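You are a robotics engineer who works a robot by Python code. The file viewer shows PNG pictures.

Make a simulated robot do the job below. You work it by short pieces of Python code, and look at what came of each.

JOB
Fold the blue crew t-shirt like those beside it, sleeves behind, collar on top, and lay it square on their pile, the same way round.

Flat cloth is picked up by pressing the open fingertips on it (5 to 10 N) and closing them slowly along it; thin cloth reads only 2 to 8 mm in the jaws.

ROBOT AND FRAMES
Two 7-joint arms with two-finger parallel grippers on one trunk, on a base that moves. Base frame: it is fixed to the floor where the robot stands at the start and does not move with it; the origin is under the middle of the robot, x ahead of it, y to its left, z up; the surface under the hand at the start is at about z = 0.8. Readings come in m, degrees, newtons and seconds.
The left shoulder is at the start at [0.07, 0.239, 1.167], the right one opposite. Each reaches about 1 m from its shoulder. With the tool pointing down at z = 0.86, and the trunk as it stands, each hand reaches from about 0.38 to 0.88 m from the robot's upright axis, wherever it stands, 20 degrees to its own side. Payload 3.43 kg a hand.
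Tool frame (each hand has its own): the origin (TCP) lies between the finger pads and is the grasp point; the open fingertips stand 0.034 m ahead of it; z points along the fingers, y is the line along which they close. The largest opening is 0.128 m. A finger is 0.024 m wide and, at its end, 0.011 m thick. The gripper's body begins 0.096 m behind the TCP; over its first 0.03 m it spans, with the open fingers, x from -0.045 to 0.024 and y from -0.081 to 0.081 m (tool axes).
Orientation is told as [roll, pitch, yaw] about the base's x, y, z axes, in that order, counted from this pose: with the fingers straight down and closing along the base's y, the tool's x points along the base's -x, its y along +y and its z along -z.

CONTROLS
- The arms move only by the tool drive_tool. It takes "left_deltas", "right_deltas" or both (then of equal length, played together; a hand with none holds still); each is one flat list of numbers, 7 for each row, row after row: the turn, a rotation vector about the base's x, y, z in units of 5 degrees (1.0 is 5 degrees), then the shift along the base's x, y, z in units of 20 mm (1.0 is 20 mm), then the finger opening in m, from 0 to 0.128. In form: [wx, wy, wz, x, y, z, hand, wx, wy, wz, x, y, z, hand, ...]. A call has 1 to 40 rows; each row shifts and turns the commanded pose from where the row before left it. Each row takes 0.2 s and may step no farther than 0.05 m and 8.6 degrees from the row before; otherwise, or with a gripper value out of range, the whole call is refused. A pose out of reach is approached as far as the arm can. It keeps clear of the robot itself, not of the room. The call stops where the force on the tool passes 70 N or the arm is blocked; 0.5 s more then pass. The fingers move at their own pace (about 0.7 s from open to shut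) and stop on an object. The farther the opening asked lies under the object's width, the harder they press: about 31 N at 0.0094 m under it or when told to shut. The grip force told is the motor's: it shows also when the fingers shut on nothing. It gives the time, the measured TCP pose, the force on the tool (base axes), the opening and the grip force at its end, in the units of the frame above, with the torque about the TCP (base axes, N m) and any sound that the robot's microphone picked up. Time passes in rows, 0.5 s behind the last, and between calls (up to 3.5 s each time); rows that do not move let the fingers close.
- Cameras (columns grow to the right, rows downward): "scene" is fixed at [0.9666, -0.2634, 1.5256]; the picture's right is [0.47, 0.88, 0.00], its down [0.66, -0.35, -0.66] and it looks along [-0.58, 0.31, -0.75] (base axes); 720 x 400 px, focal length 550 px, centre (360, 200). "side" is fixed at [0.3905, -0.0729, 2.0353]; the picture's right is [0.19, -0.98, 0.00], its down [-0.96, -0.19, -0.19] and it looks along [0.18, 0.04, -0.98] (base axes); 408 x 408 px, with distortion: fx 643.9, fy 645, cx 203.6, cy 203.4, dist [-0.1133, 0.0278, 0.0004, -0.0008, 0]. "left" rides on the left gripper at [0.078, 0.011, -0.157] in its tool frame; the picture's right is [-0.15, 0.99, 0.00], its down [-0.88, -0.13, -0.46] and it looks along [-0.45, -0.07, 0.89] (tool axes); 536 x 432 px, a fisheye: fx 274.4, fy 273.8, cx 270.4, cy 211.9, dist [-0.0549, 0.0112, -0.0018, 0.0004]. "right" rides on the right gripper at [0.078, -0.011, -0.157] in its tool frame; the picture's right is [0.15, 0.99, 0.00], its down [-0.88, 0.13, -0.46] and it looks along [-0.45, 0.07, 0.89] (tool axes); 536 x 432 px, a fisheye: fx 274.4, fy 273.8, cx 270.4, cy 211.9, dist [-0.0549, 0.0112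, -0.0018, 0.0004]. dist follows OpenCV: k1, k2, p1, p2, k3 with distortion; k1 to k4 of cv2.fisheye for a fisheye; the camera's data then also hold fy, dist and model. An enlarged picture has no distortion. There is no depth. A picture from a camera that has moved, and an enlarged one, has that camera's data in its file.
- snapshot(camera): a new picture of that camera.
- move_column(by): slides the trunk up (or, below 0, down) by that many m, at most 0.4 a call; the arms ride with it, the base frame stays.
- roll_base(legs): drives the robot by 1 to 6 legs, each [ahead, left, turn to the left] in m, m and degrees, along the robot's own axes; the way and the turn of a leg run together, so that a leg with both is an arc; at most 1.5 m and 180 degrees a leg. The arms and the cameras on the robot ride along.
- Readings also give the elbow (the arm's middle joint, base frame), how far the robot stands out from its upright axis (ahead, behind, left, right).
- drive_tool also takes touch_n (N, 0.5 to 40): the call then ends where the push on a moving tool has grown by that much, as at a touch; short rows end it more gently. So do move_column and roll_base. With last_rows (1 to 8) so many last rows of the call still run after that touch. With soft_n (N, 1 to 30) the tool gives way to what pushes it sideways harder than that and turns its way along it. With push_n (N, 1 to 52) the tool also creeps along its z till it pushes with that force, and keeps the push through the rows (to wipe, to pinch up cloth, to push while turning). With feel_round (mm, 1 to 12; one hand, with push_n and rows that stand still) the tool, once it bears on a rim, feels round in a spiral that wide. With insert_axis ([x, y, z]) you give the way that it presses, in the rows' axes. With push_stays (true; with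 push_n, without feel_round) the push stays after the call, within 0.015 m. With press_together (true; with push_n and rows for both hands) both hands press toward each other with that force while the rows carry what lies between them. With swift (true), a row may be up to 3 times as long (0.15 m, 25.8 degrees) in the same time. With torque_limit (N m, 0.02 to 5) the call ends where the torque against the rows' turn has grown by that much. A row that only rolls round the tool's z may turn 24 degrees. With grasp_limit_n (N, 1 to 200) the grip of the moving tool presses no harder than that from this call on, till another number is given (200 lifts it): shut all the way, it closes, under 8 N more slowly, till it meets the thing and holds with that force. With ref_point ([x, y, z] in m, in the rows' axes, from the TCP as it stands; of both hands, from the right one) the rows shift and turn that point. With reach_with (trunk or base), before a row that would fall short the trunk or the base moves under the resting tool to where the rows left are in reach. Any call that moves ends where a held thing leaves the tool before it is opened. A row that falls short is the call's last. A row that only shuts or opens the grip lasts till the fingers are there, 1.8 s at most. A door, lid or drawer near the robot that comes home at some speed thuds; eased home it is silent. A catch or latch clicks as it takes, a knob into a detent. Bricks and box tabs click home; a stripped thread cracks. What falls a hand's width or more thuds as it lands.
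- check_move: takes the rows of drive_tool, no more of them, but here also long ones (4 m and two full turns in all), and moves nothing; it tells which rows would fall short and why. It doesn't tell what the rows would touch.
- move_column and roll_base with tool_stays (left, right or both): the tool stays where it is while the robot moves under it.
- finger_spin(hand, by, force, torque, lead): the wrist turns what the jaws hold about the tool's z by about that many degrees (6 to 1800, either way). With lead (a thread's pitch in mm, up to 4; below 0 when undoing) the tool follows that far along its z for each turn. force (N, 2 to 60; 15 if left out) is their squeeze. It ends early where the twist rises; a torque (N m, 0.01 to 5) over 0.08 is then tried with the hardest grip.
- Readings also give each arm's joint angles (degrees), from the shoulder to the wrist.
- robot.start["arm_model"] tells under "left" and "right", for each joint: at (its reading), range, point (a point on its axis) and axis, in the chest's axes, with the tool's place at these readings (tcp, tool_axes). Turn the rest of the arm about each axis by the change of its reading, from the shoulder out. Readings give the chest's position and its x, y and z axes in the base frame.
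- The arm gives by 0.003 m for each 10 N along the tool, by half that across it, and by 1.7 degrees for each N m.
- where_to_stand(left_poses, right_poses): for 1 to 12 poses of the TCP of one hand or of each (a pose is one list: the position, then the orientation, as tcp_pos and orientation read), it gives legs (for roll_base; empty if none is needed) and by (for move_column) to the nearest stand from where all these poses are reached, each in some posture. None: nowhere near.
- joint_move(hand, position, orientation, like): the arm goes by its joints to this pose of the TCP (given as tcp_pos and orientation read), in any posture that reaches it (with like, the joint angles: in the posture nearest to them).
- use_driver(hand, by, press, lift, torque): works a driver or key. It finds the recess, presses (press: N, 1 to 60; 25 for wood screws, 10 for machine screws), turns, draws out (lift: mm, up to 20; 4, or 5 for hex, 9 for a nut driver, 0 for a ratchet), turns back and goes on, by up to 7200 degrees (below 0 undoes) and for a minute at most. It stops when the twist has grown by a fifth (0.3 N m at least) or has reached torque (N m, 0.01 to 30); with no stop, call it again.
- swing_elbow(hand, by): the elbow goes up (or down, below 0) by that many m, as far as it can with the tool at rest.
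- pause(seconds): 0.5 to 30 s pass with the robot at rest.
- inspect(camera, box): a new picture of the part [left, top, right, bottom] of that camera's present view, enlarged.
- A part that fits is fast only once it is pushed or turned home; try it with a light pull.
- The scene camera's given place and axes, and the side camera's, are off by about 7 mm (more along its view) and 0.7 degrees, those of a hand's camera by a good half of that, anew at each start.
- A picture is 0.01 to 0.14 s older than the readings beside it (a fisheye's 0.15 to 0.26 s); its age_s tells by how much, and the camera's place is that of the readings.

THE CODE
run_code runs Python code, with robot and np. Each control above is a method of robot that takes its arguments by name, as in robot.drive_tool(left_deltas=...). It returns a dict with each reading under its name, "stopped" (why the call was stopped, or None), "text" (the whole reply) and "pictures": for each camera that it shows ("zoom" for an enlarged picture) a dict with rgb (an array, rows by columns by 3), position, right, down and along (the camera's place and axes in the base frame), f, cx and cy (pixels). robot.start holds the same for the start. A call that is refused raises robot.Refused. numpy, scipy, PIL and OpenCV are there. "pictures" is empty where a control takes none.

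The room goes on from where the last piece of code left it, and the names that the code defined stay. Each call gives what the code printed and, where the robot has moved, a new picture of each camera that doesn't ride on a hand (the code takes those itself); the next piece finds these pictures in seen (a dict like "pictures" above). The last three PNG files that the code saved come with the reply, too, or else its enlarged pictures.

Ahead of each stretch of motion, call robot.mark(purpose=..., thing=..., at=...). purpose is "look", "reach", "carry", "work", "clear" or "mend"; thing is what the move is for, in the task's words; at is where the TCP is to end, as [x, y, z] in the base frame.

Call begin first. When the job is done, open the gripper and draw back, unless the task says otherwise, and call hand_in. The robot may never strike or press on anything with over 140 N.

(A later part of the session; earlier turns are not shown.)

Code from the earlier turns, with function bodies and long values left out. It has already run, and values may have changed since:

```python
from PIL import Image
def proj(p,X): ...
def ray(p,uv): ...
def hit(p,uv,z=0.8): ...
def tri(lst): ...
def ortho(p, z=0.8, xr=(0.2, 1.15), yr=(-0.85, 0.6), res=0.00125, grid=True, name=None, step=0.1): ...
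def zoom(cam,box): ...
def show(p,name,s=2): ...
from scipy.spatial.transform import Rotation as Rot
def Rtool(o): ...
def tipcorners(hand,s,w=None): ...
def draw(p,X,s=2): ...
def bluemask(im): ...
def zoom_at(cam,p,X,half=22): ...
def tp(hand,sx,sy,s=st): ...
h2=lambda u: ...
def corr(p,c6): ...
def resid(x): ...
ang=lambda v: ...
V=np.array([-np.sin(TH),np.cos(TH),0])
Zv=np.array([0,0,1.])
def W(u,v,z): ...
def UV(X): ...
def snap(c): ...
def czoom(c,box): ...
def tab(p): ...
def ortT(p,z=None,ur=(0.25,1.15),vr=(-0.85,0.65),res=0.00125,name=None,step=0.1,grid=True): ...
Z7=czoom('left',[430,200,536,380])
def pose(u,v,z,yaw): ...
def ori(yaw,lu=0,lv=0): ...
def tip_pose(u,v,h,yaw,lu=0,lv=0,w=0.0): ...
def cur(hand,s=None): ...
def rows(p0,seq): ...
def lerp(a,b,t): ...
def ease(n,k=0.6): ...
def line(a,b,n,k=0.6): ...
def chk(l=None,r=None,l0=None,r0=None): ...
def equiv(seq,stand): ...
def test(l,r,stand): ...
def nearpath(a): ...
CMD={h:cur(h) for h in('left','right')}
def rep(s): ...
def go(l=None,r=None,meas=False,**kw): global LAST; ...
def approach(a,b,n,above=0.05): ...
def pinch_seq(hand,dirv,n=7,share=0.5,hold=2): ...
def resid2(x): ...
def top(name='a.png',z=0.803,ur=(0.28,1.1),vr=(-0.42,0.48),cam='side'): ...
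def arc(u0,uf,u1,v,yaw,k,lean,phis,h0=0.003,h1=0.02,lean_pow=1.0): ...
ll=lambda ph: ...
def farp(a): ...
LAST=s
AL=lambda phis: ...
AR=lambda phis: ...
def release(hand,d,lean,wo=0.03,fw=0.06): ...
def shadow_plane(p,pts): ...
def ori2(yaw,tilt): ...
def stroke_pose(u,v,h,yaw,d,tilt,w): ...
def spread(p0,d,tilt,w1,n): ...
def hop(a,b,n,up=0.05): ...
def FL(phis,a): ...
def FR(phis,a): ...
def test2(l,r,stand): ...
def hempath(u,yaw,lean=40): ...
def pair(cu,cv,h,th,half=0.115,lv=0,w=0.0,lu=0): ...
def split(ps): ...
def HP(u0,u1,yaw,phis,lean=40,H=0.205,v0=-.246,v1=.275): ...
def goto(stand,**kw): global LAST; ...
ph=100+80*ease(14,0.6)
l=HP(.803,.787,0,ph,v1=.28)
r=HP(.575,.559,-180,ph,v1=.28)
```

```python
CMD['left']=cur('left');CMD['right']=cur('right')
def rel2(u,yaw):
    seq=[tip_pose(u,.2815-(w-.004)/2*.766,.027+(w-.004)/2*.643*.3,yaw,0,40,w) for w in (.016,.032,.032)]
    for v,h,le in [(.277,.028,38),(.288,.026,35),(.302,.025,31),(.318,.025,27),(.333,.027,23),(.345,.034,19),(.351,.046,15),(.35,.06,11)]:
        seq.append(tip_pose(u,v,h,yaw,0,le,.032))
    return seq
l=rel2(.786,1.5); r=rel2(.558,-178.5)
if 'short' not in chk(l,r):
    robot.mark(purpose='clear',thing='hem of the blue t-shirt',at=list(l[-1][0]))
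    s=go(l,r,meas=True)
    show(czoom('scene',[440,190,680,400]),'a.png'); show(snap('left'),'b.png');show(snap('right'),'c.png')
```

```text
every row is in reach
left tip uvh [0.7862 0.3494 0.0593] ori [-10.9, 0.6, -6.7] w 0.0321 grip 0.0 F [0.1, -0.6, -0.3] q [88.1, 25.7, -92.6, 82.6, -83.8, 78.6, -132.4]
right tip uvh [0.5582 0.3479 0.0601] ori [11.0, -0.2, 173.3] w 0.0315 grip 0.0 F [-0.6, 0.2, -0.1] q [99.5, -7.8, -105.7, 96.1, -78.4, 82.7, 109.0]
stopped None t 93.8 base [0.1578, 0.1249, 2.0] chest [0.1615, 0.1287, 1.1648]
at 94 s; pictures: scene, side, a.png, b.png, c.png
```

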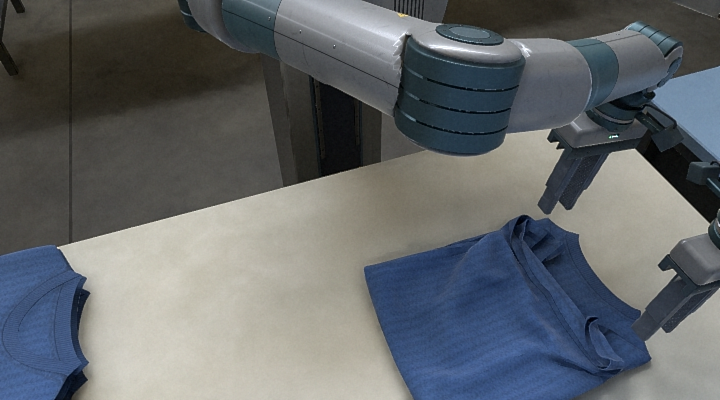

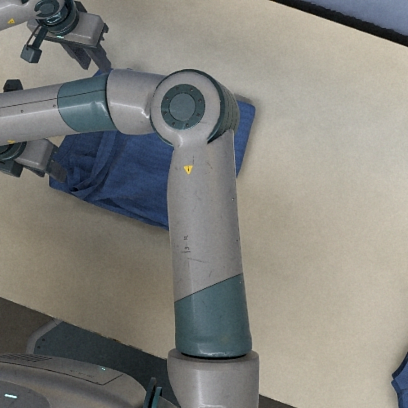

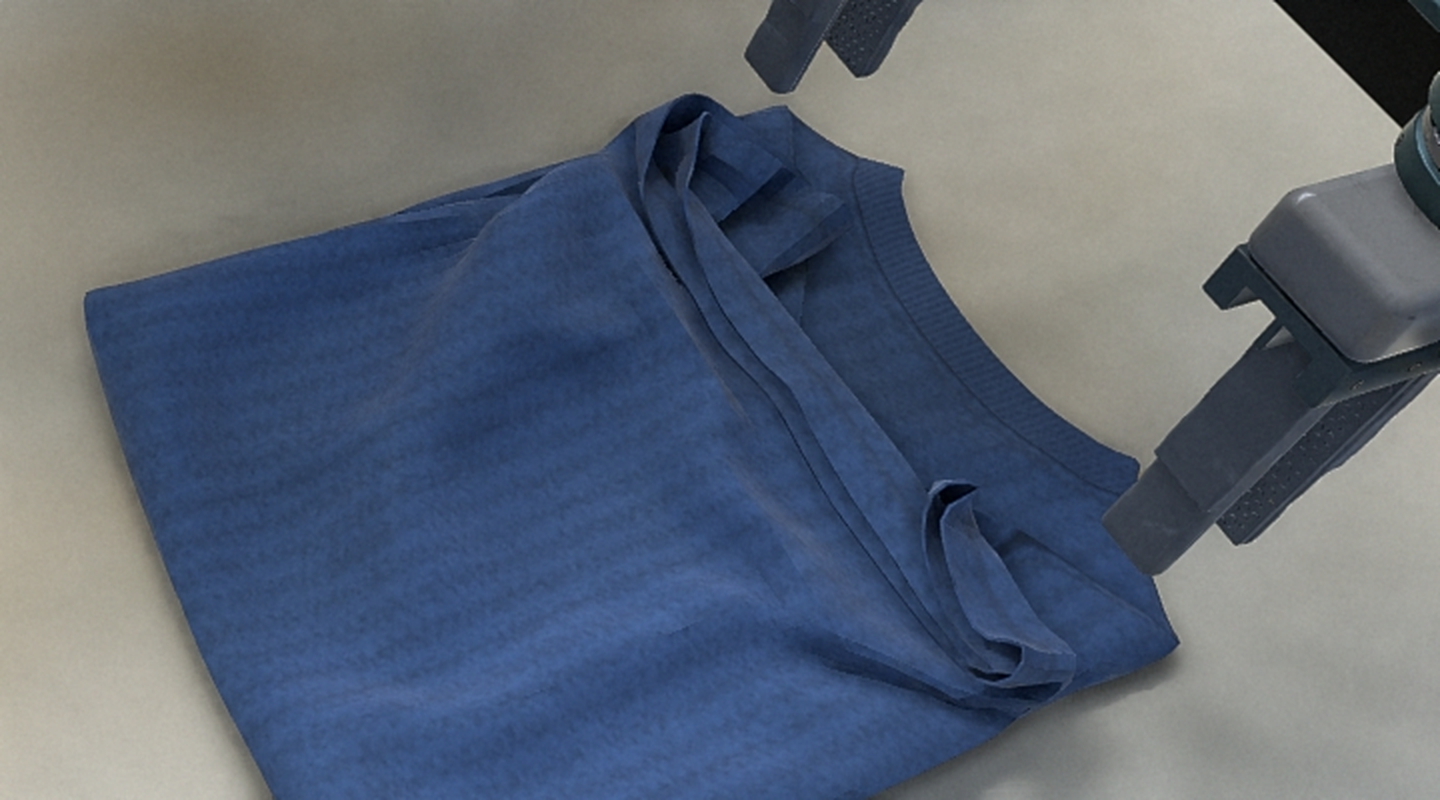

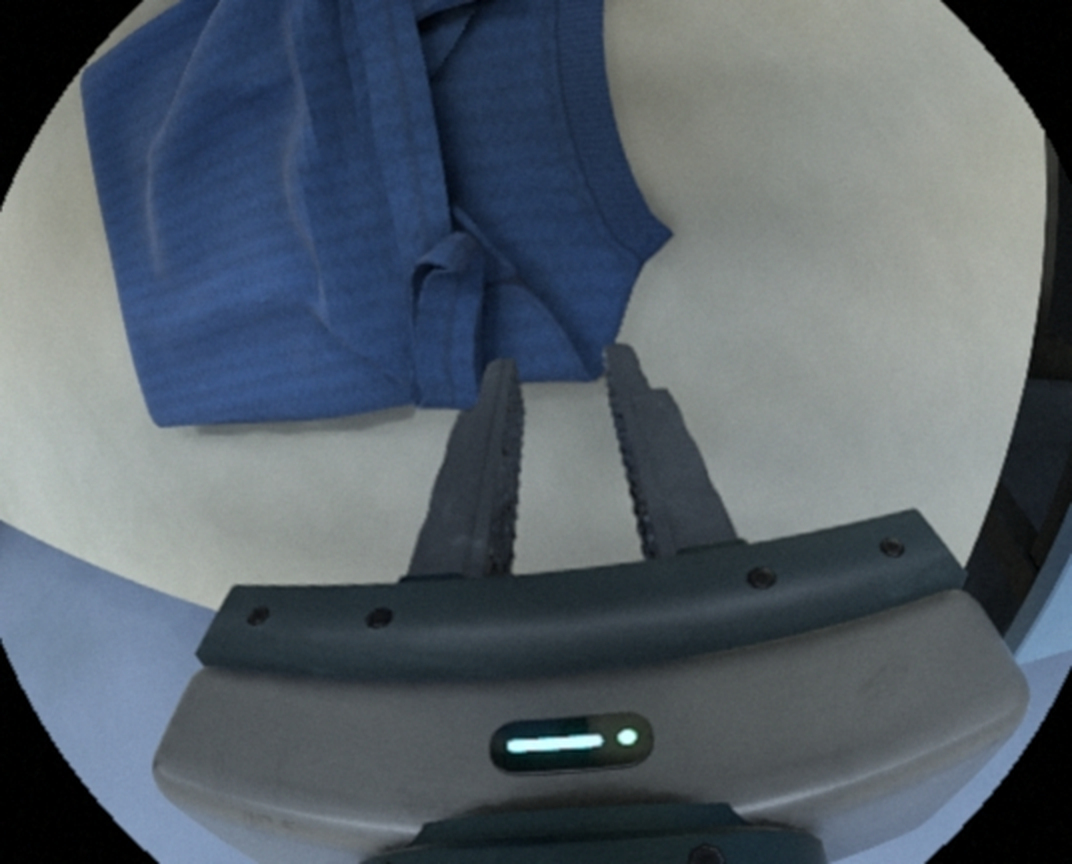

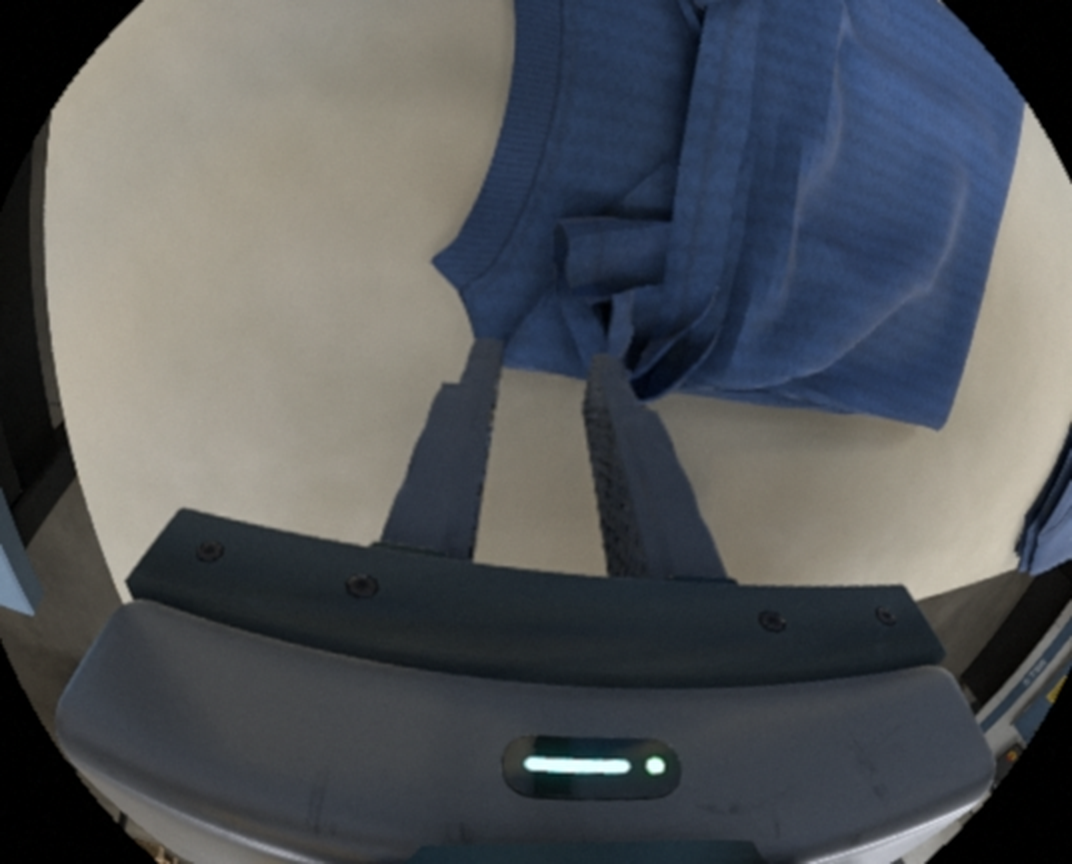

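```python
pl=snap('left');pr=snap('right'); zsc=czoom('scene',[440,190,680,400])
kw=dict(z=0.822,ur=(0.5,0.86),vr=(0.17,0.42),res=0.0005,step=0.02)
Image.fromarray(np.hstack([ortT(pl,**kw),ortT(pr,**kw),ortT(zsc,**kw)])).save('a.png')
show(czoom('left',[150,20,300,220]),'b.png'); show(czoom('right',[250,20,400,220]),'c.png')
```

```text
at 94 s; pictures: a.png, b.png, c.png
```

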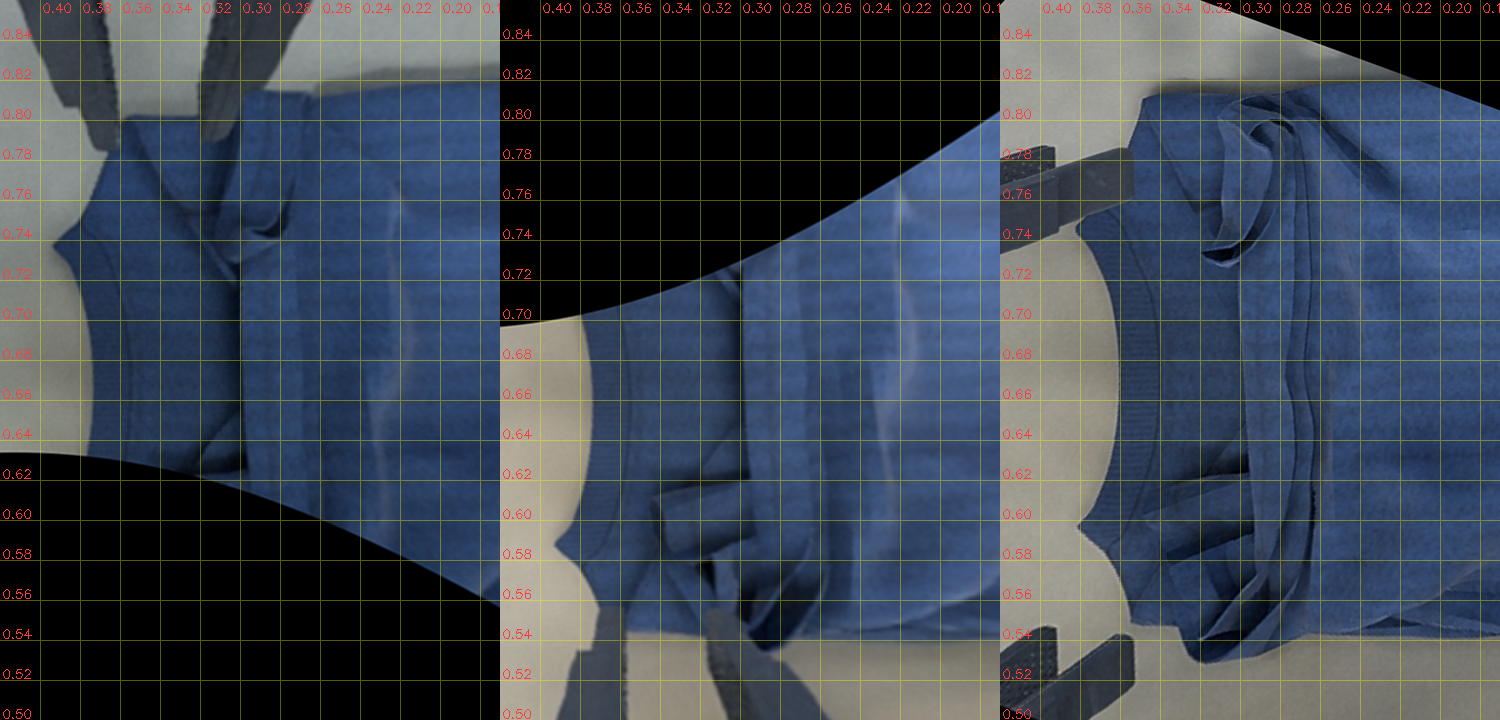

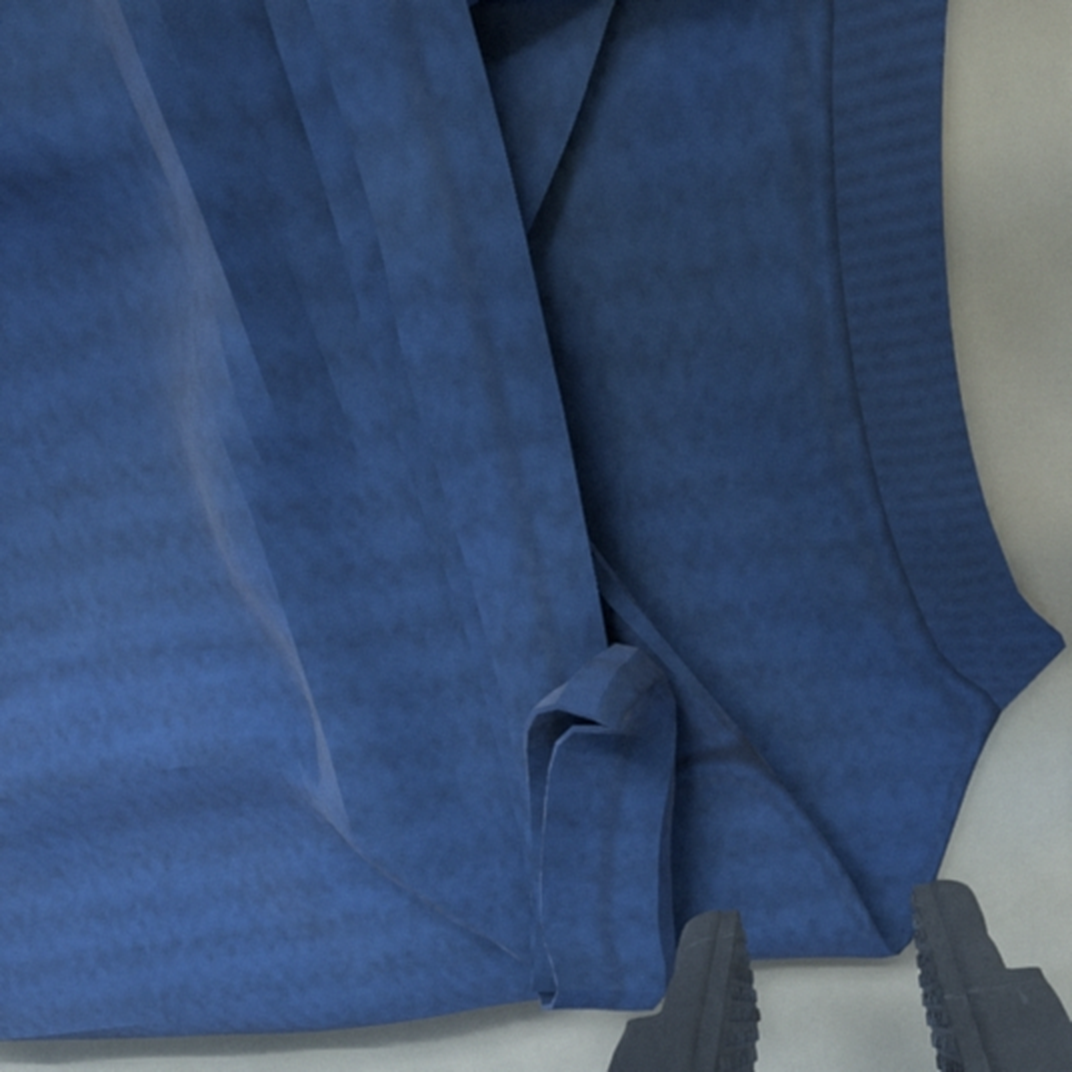

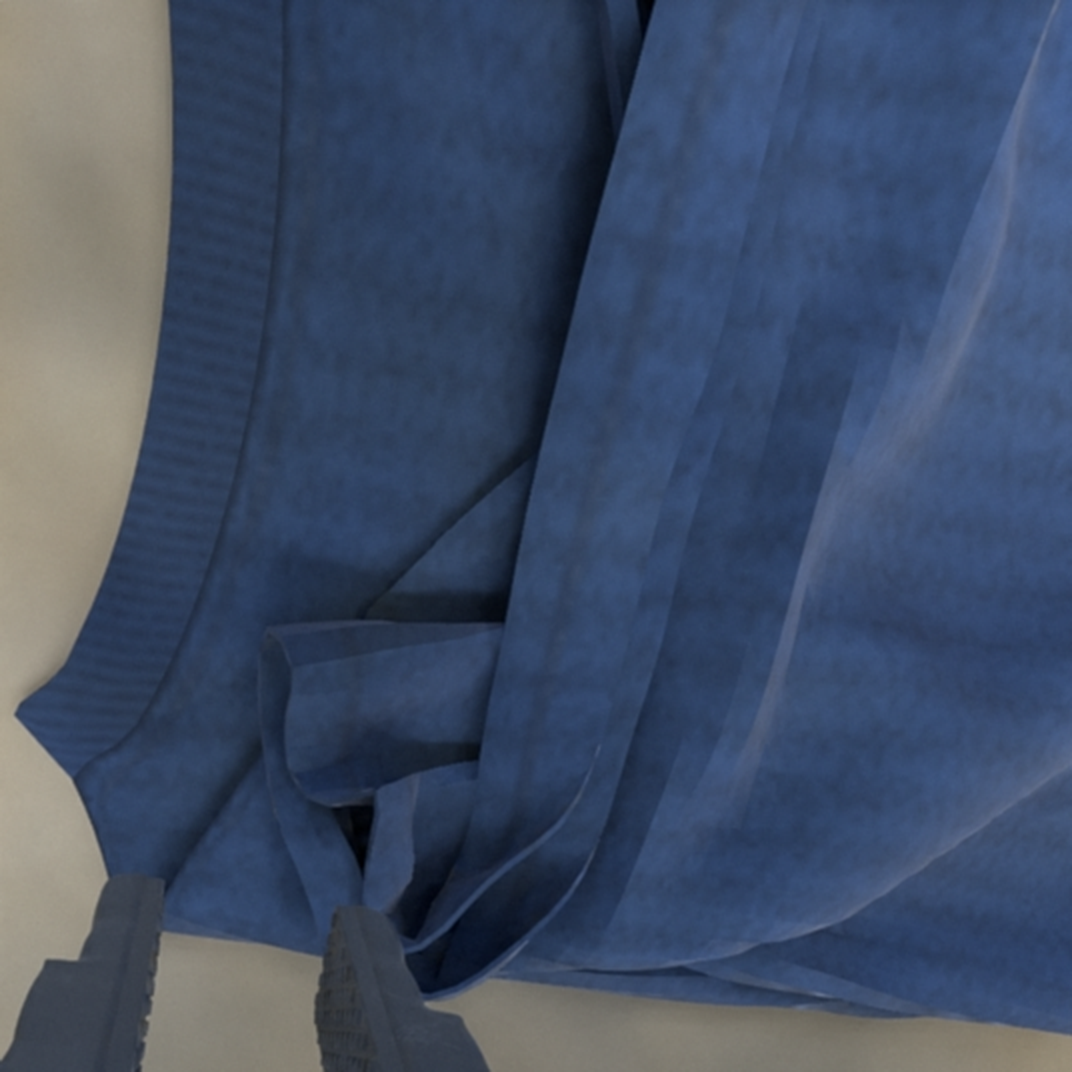

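```python
ml=stroke_pose(.770,.236,.016,0,V,5,.013); mr=stroke_pose(.583,.236,.016,-180,V,5,.013)
l=approach(cur('left'),ml,10,0.065); r=approach(cur('right'),mr,10,0.065)
if 'short' not in chk(l+spread(ml,V,5,.105,2),r+spread(mr,V,5,.105,2)):
    robot.mark(purpose='mend',thing='turned-back hem of the blue t-shirt',at=list(ml[0]))
    s=go(l,r,meas=True)
    s=go([CMD['left']]*6,[CMD['right']]*6,push_n=6)
    a=czoom('left',[170,60,390,260]);b=czoom('right',[170,60,390,260]); Image.fromarray(np.hstack([a['rgb'],b['rgb']])).save('a.png')
```

```text
every row is in reach
left tip uvh [0.7701 0.2345 0.0166] ori [5.5, 1.8, -8.3] w 0.0111 grip 0.5 F [4.3, -1.7, 0.6] q [88.5, 5.6, -100.2, 76.4, -90.4, 85.2, -119.0]
right tip uvh [0.5832 0.2349 0.0163] ori [-4.8, 1.3, 171.6] w 0.0135 grip 0.0 F [-3.5, 1.4, 1.7] q [95.5, 16.4, -109.7, 121.0, -98.6, 68.0, 115.7]
stopped None t 97.1 base [0.1578, 0.1249, 2.0] chest [0.1614, 0.1269, 1.1657]
left tip uvh [0.7701 0.2345 0.0121] ori [5.4, 1.7, -8.1] w 0.0114 grip 0.0 F [4.5, -2.5, 2.6] q [88.1, 5.6, -100.3, 76.4, -90.7, 84.8, -118.8]
right tip uvh [0.583  0.2353 0.0118] ori [-4.9, 1.3, 171.6] w 0.0135 grip 0.0 F [-3.8, 1.5, 2.5] q [95.0, 16.3, -109.9, 120.8, -99.1, 67.9, 115.8]
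stopped None t 98.7 base [0.1578, 0.1249, 2.0] chest [0.1612, 0.1269, 1.1658]
at 99 s; pictures: scene, side, a.png
```

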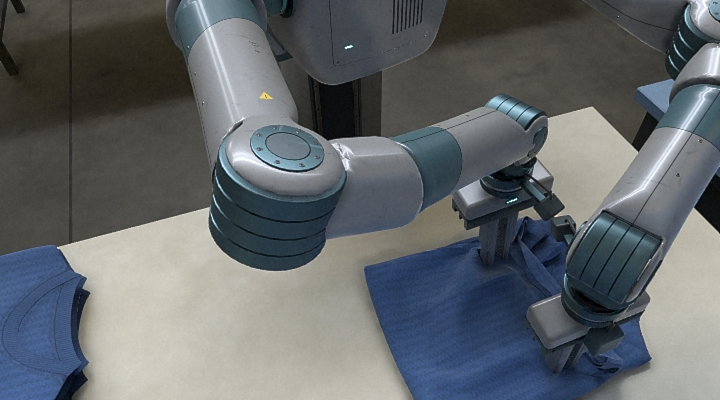

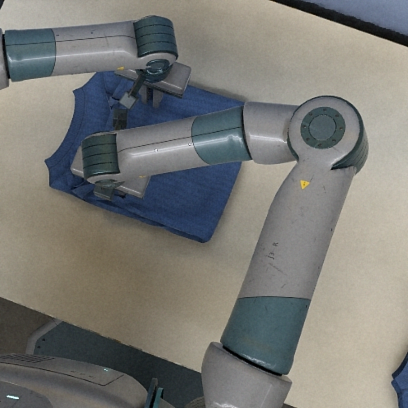

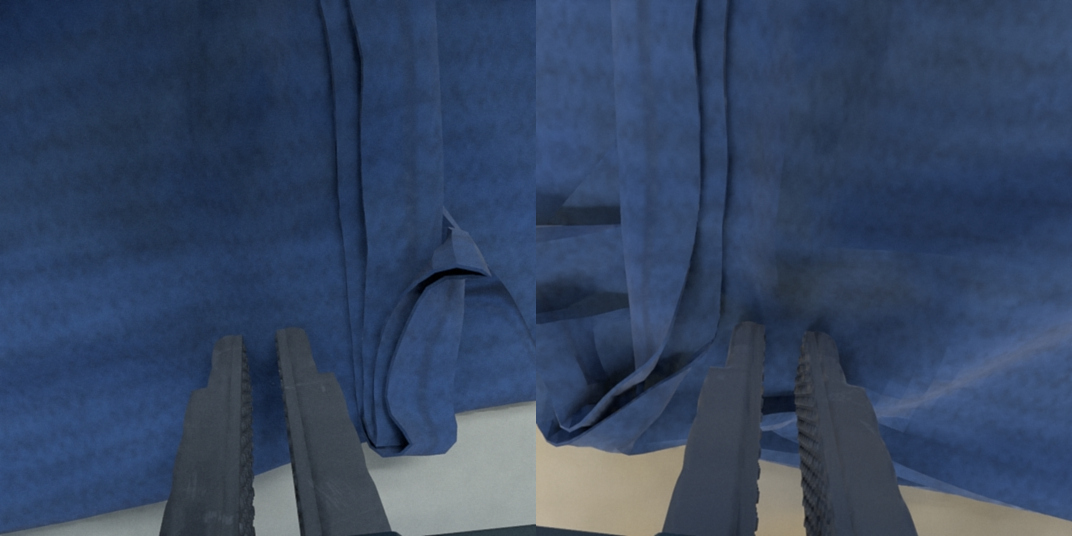

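```python
def relean(c,axis,deg):
    tip=c[0]-c[1].apply([0,0,0.034]); r=Rot.from_rotvec(np.radians(deg)*axis)*c[1]
    return (tip+r.apply([0,0,0.034]),r,.013)
a=relean(cur('left'),V,3); b=relean(cur('right'),V,-3)
robot.mark(purpose='mend',thing='turned-back hem of the blue t-shirt',at=list(a[0]))
s=go(line(cur('left'),a,2)+[a]*3,line(cur('right'),b,2)+[b]*3,meas=True,push_n=6)
show(czoom('side',[80,70,180,170]),'a.png')
```

```text
left tip uvh [0.7704 0.2346 0.0104] ori [5.1, 2.7, -8.9] w 0.0114 grip 0.2 F [0.4, -1.3, 5.7] q [87.7, 5.4, -100.1, 75.0, -90.0, 85.1, -120.8]
right tip uvh [0.5832 0.2351 0.0104] ori [-5.0, 2.5, 171.6] w 0.0135 grip 0.0 F [0.5, -0.5, 5.1] q [94.9, 16.2, -110.2, 121.5, -100.9, 68.2, 117.1]
stopped None t 99.9 base [0.1578, 0.1249, 2.0] chest [0.1606, 0.1269, 1.1658]
at 100 s; pictures: scene, side, a.png
```

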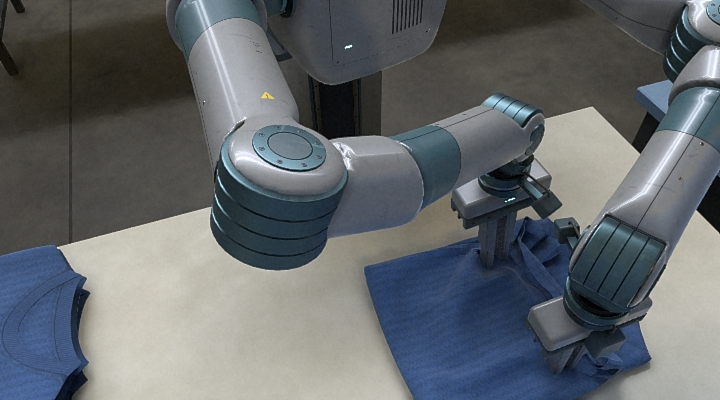

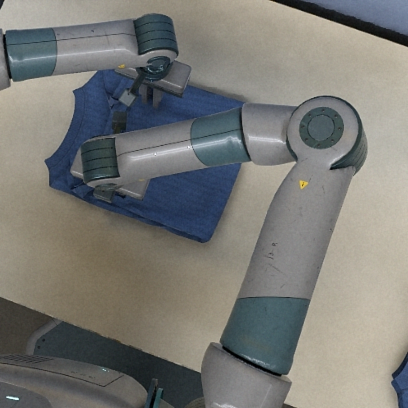

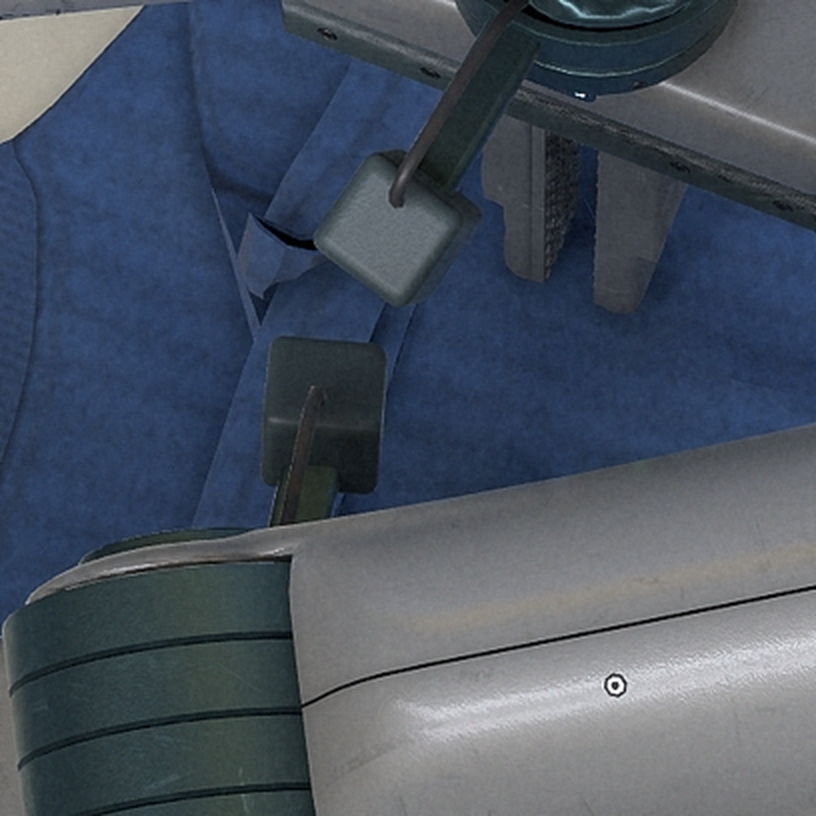

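```python
l=spread(cur('left'),V,5,.108,10); r=spread(cur('right'),V,5,.108,10)
robot.mark(purpose='mend',thing='turned-back hem of the blue t-shirt',at=list(l[-1][0]))
s=go(l,r,meas=True,push_n=6)
a=czoom('left',[150,30,420,260]);b=czoom('right',[130,30,400,260]); Image.fromarray(np.hstack([a['rgb'],b['rgb']])).save('a.png')
show(czoom('scene',[440,190,680,400]),'b.png')
```

```text
left tip uvh [0.7705 0.2826 0.0139] ori [4.5, 2.8, -8.8] w 0.1083 grip 0.8 F [0.1, -1.5, 4.2] q [88.2, 11.1, -100.0, 78.5, -90.0, 84.8, -123.0]
right tip uvh [0.5836 0.2825 0.0138] ori [-4.6, 2.8, 171.4] w 0.108 grip 0.6 F [0.5, -1.7, 4.4] q [94.3, 10.0, -108.1, 115.5, -98.8, 69.7, 117.3]
stopped None t 102.5 base [0.1578, 0.1249, 2.0] chest [0.1608, 0.1274, 1.1658]
at 102 s; pictures: scene, side, a.png, b.png
```

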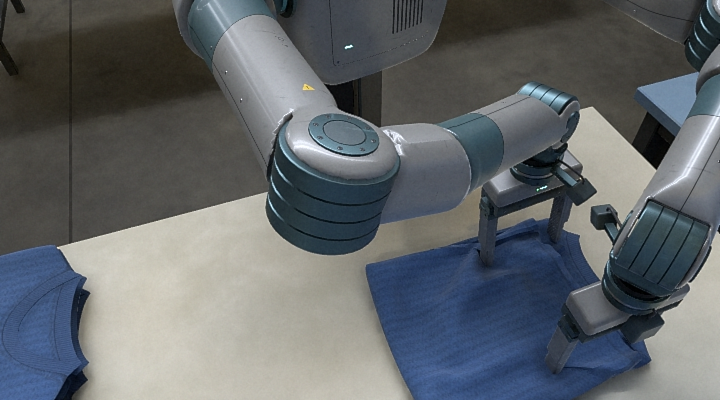

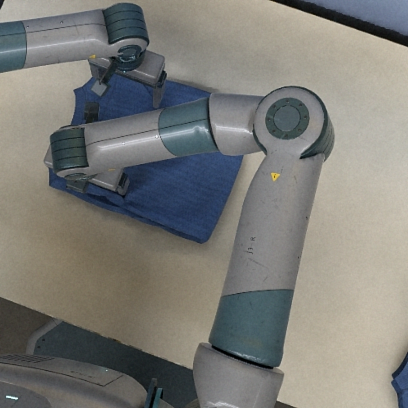

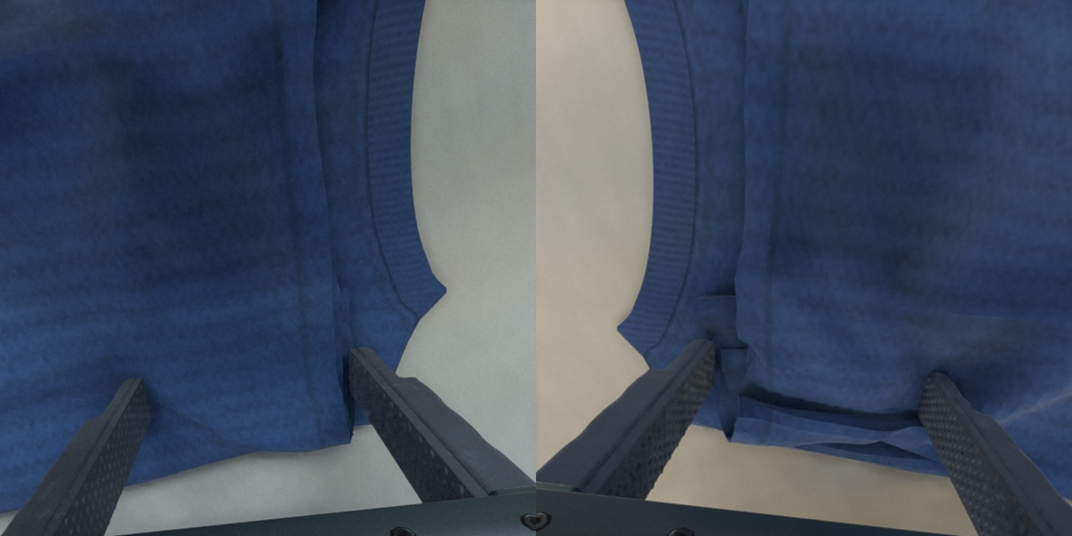

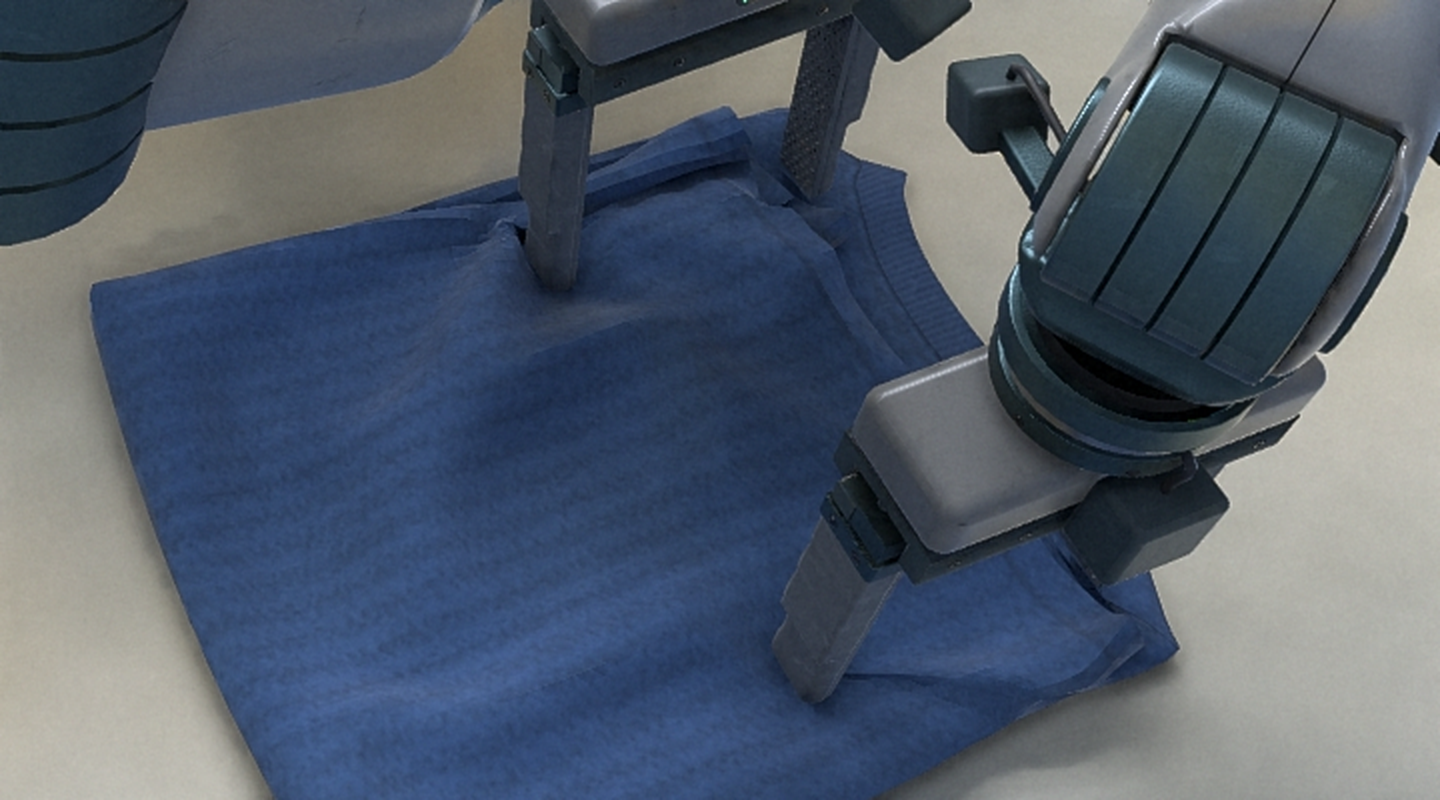

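```python
HALF=0.12
print('grasp and lift')
for stand in [(0.15,-0.05,0,0),(0.15,-0.1,0,0),(0.13,-0.1,5,0),(0.15,-0.05,0,0.1),(0.15,-0.1,0,0.1),(0.13,-0.1,0,0.1),(0.13,-0.15,0,0.1),(0.15,-0.1,0,0.17)]:
    cu=stand[0]+0.54; cv=stand[1]
    ps=[pair(.683,.05,.08,0,HALF,lv=-11),pair(.683,.05,0.004,0,HALF,lv=-11),pair(.683,.06,0.004,0,HALF,lv=-20),pair(.683,.1,0.15,0,HALF,lv=-10),pair(.683,.12,0.3,0,HALF),pair(.683,.1,0.41,0,HALF)]+[pair(cu,cv+.1,.41,th,HALF) for th in (45,90,135,180)]
    print(stand,test2(*split(ps),stand))
print('lay')
LAY=[(-.25,.40,-28),(-.28,.345,-28),(-.34,.29,-28),(-.42,.275,-28),(-.5,.225,-28),(-.58,.155,-30),(-.65,.09,-33),(-.70,.065,-35),(-.755,.075,-25)]
for dz in (0.05,0.1,0.17):
  for st_ in [(-0.02,-0.55,0),(-0.06,-0.55,0),(-0.02,-0.6,0),(-0.06,-0.6,0),(-0.06,-0.5,-8),(-0.1,-0.55,0),(-0.04,-0.65,8)]:
    stand=(*st_,dz); cu=stand[0]+0.55*np.cos(np.radians(stand[2])); cv=stand[1]+0.55*np.sin(np.radians(stand[2]))
    ps=[pair(cu,cv,.2+stand[3],stand[2],HALF)]+[pair(cu,cv,.41,th,HALF) for th in (45,90,135)]+[pair(.482,v,h,180,HALF,lv=le) for v,h,le in LAY]
    print(stand,test2(*split(ps),stand))
```

```text
grasp and lift
(0.15, -0.05, 0, 0) ok
(0.15, -0.1, 0, 0) ok
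(0.13, -0.1, 5, 0) ok
(0.15, -0.05, 0, 0.1) ok
(0.15, -0.1, 0, 0.1) ok
(0.13, -0.1, 0, 0.1) ok
(0.13, -0.15, 0, 0.1) ok
(0.15, -0.1, 0, 0.17) ok
lay
(-0.02, -0.55, 0, 0.05) left 12, 13 joint 2, 6 at its end  0.011
(-0.06, -0.55, 0, 0.05) left 12, 13 joint 2, 6 at its end  0.007
(-0.02, -0.6, 0, 0.05) right 5 joint 2 at its end  0.007
(-0.06, -0.6, 0, 0.05) right 5, 6 joint 2 at its end  0.047
(-0.06, -0.5, -8, 0.05) left 13 joint 2, 6 at its end  0.018 | right 5 joint 2 at its end  0.012
(-0.1, -0.55, 0, 0.05) left 12, 13 joint 2, 6 at its end  0.007 | right 5, 6 the arm would meet the robot's body 0.04
(-0.04, -0.65, 8, 0.05) right 5 joint 2 at its end  0.012
(-0.02, -0.55, 0, 0.1) left 12, 13 the arm would meet the robot's body 0.018
(-0.06, -0.55, 0, 0.1) left 12, 13 the arm would meet the robot's body 0.013
(-0.02, -0.6, 0, 0.1) ok
(-0.06, -0.6, 0, 0.1) right 5 joint 2 at its end  0.024
(-0.06, -0.5, -8, 0.1) left 13 the arm would meet the robot's body 0.053
(-0.1, -0.55, 0, 0.1) left 12, 13 the arm would meet the robot's body 0.012 | right 5 joint 2 at its end  0.013
(-0.04, -0.65, 8, 0.1) ok
(-0.02, -0.55, 0, 0.17) left 12, 13 the arm would meet the robot's body 0.037
(-0.06, -0.55, 0, 0.17) left 12, 13 the arm would meet the robot's body 0.032
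(-0.02, -0.6, 0, 0.17) ok
(-0.06, -0.6, 0, 0.17) right 5 joint 2 at its end  0.01
(-0.06, -0.5, -8, 0.17) left 12, 13 the arm would meet the robot's body 0.021
(-0.1, -0.55, 0, 0.17) left 12, 13 the arm would meet the robot's body 0.031
(-0.04, -0.65, 8, 0.17) ok
at 102 s; pictures: scene, side
```

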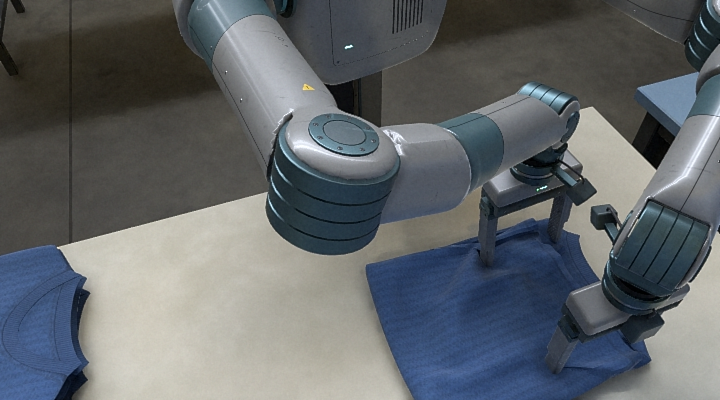

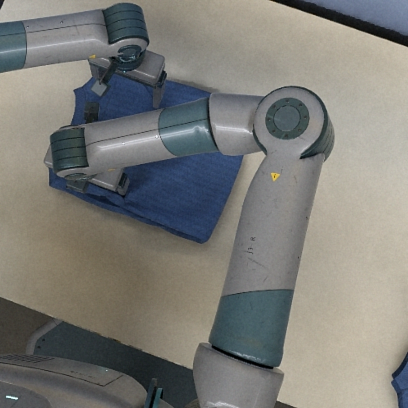

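```python
tl,tr=pair(.664,.29,.075,6,HALF,lv=-8,w=.06)
def liftoff(c,b,n):
    out=[(c[0]+Zv*z,c[1],c[2]) for z in (0.006,0.016,0.03)]
    return out+line(out[-1],b,n,0.3)
l=liftoff(cur('left'),tl,4); r=liftoff(cur('right'),tr,4)
if 'short' not in chk(l,r):
    robot.mark(purpose='reach',thing='folded edge of the blue t-shirt',at=list(tip_pose(.80,.05,.005,0)[0]))
    s=go(l,r,meas=True)
    s=goto((0.14,-0.04,4))
    top(z=0.812); pl=snap('left');pr=snap('right'); show(pl,'b.png'); show(pr,'c.png')
```

```text
every row is in reach
left tip uvh [0.7833 0.3047 0.0726] ori [8.7, -0.5, -2.3] w 0.0603 grip 0.0 F [0.6, -0.6, -0.2] q [93.4, 11.7, -99.6, 79.7, -89.6, 89.3, -116.3]
right tip uvh [0.5437 0.2802 0.0739] ori [-8.2, 0.7, 177.7] w 0.0597 grip 0.1 F [0.5, -0.3, 0.4] q [98.3, 12.3, -102.8, 122.9, -93.5, 69.3, 114.7]
stopped None t 105.1 base [0.1578, 0.1249, 2.0] chest [0.1615, 0.1275, 1.1673]
leg [-0.021 -0.186 -6.4  ]
left tip uvh [0.7968 0.0424 0.0726] ori [8.7, -0.5, -8.7] w 0.0603 grip 0.1 F [0.6, 0.3, -0.1] q [93.4, 11.8, -99.6, 79.8, -89.6, 89.3, -116.2]
right tip uvh [0.5566 0.0443 0.074 ] ori [-8.3, 0.8, 171.4] w 0.0597 grip 0.0 F [0.4, -0.4, 0.2] q [98.3, 12.3, -102.8, 122.9, -93.5, 69.3, 114.8]
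stopped None t 107.1 base [0.126, -0.0597, -4.9] chest [0.1346, -0.0614, 1.1673]
stand [ 0.133 -0.041] 3.5
at 107 s; pictures: scene, side, a.png, b.png, c.png
```

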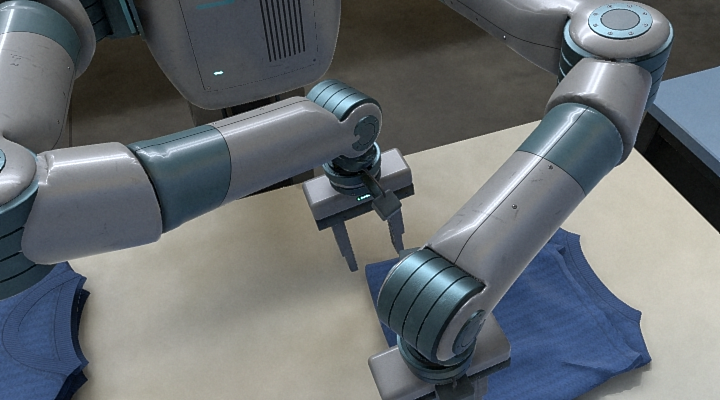

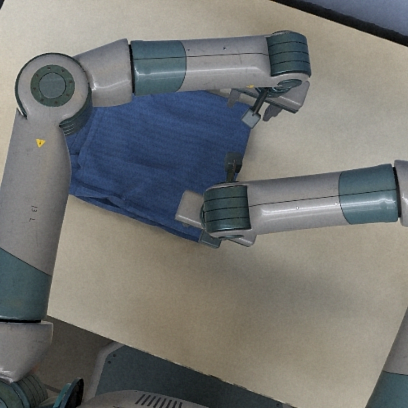

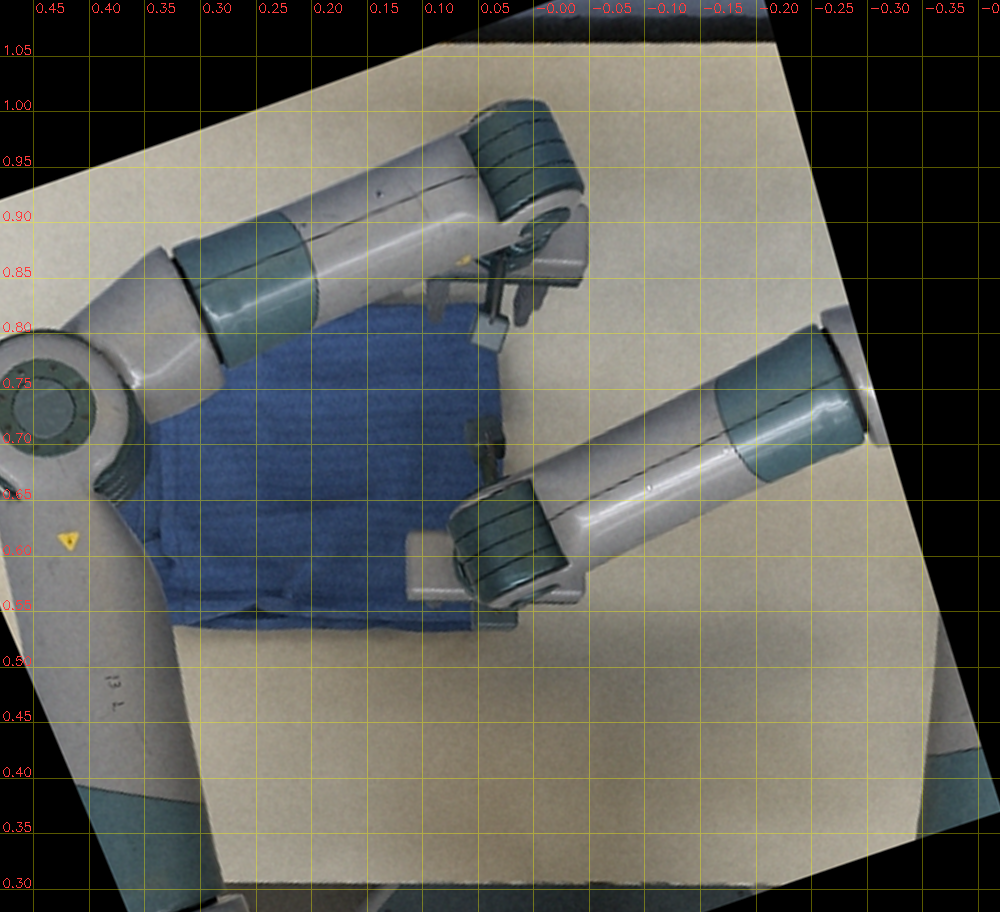

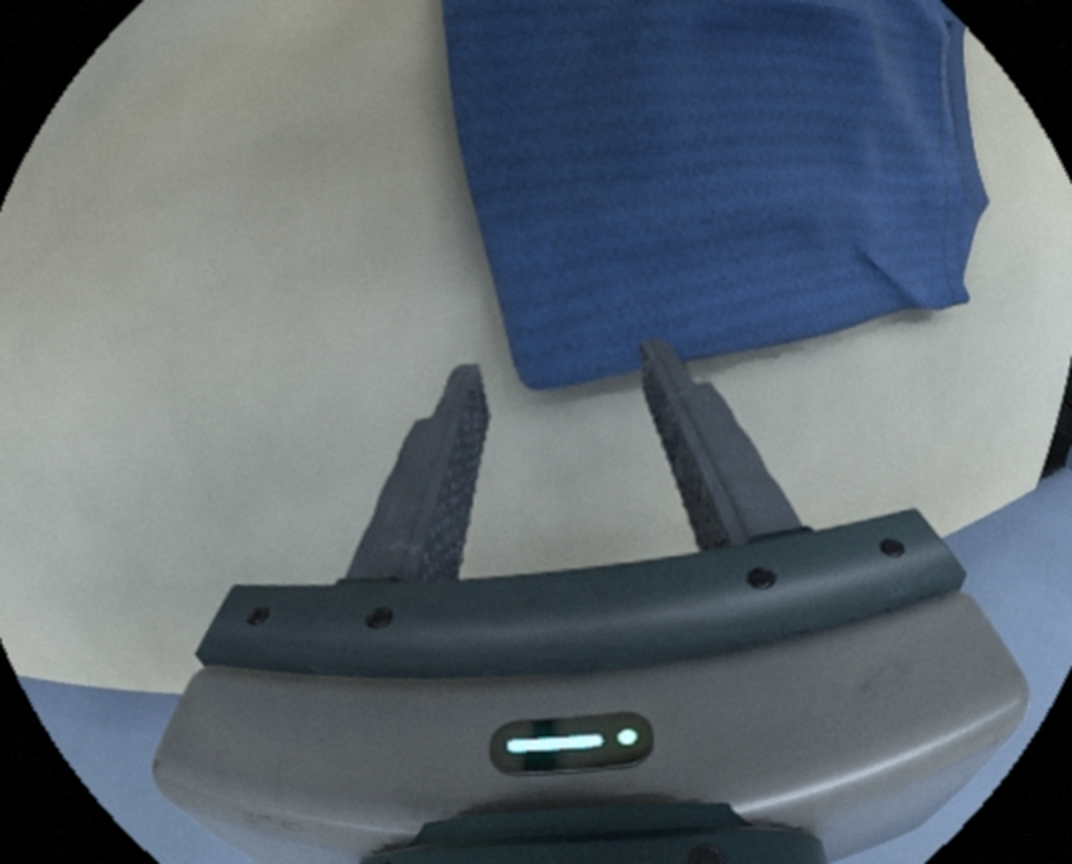

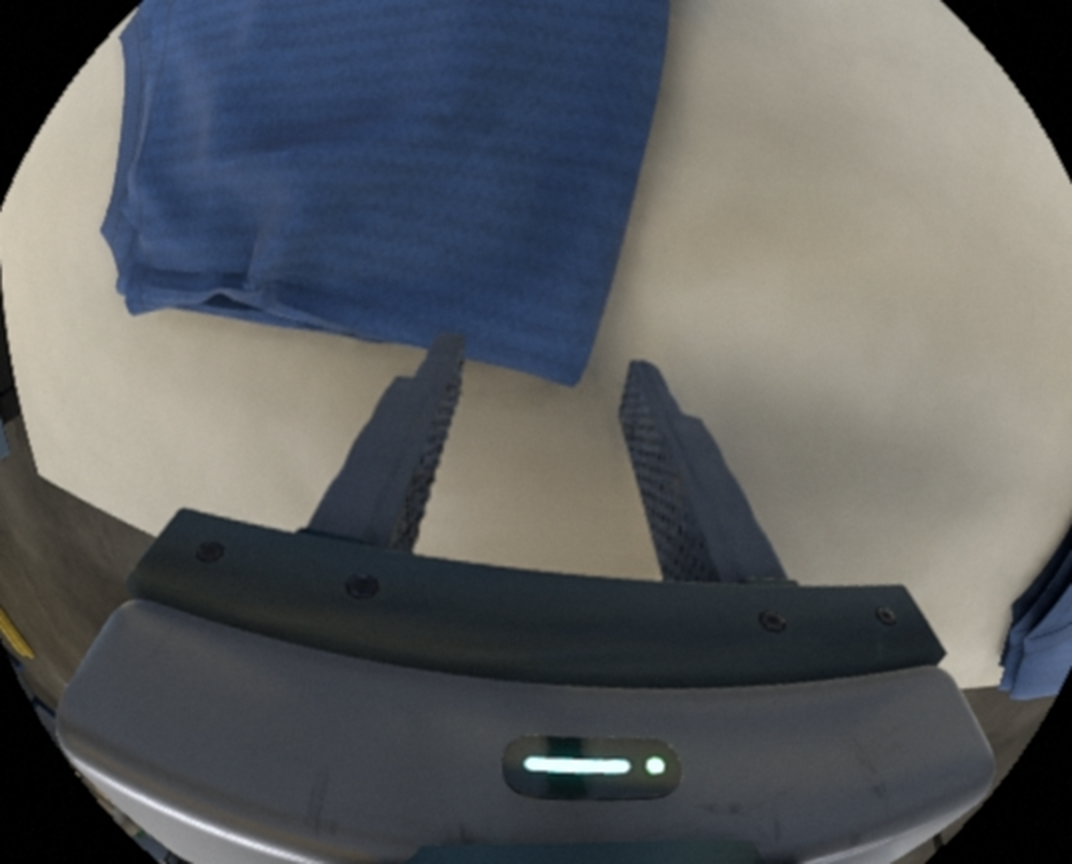

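```python
kw=dict(z=0.809,ur=(0.5,0.87),vr=(-0.03,0.43),res=0.0006,step=0.02)
Image.fromarray(np.hstack([ortT(pl,**kw),ortT(pr,**kw)])).save('a.png')
show(czoom('right',[40,90,320,220]),'b.png')
```

```text
at 107 s; pictures: a.png, b.png
```

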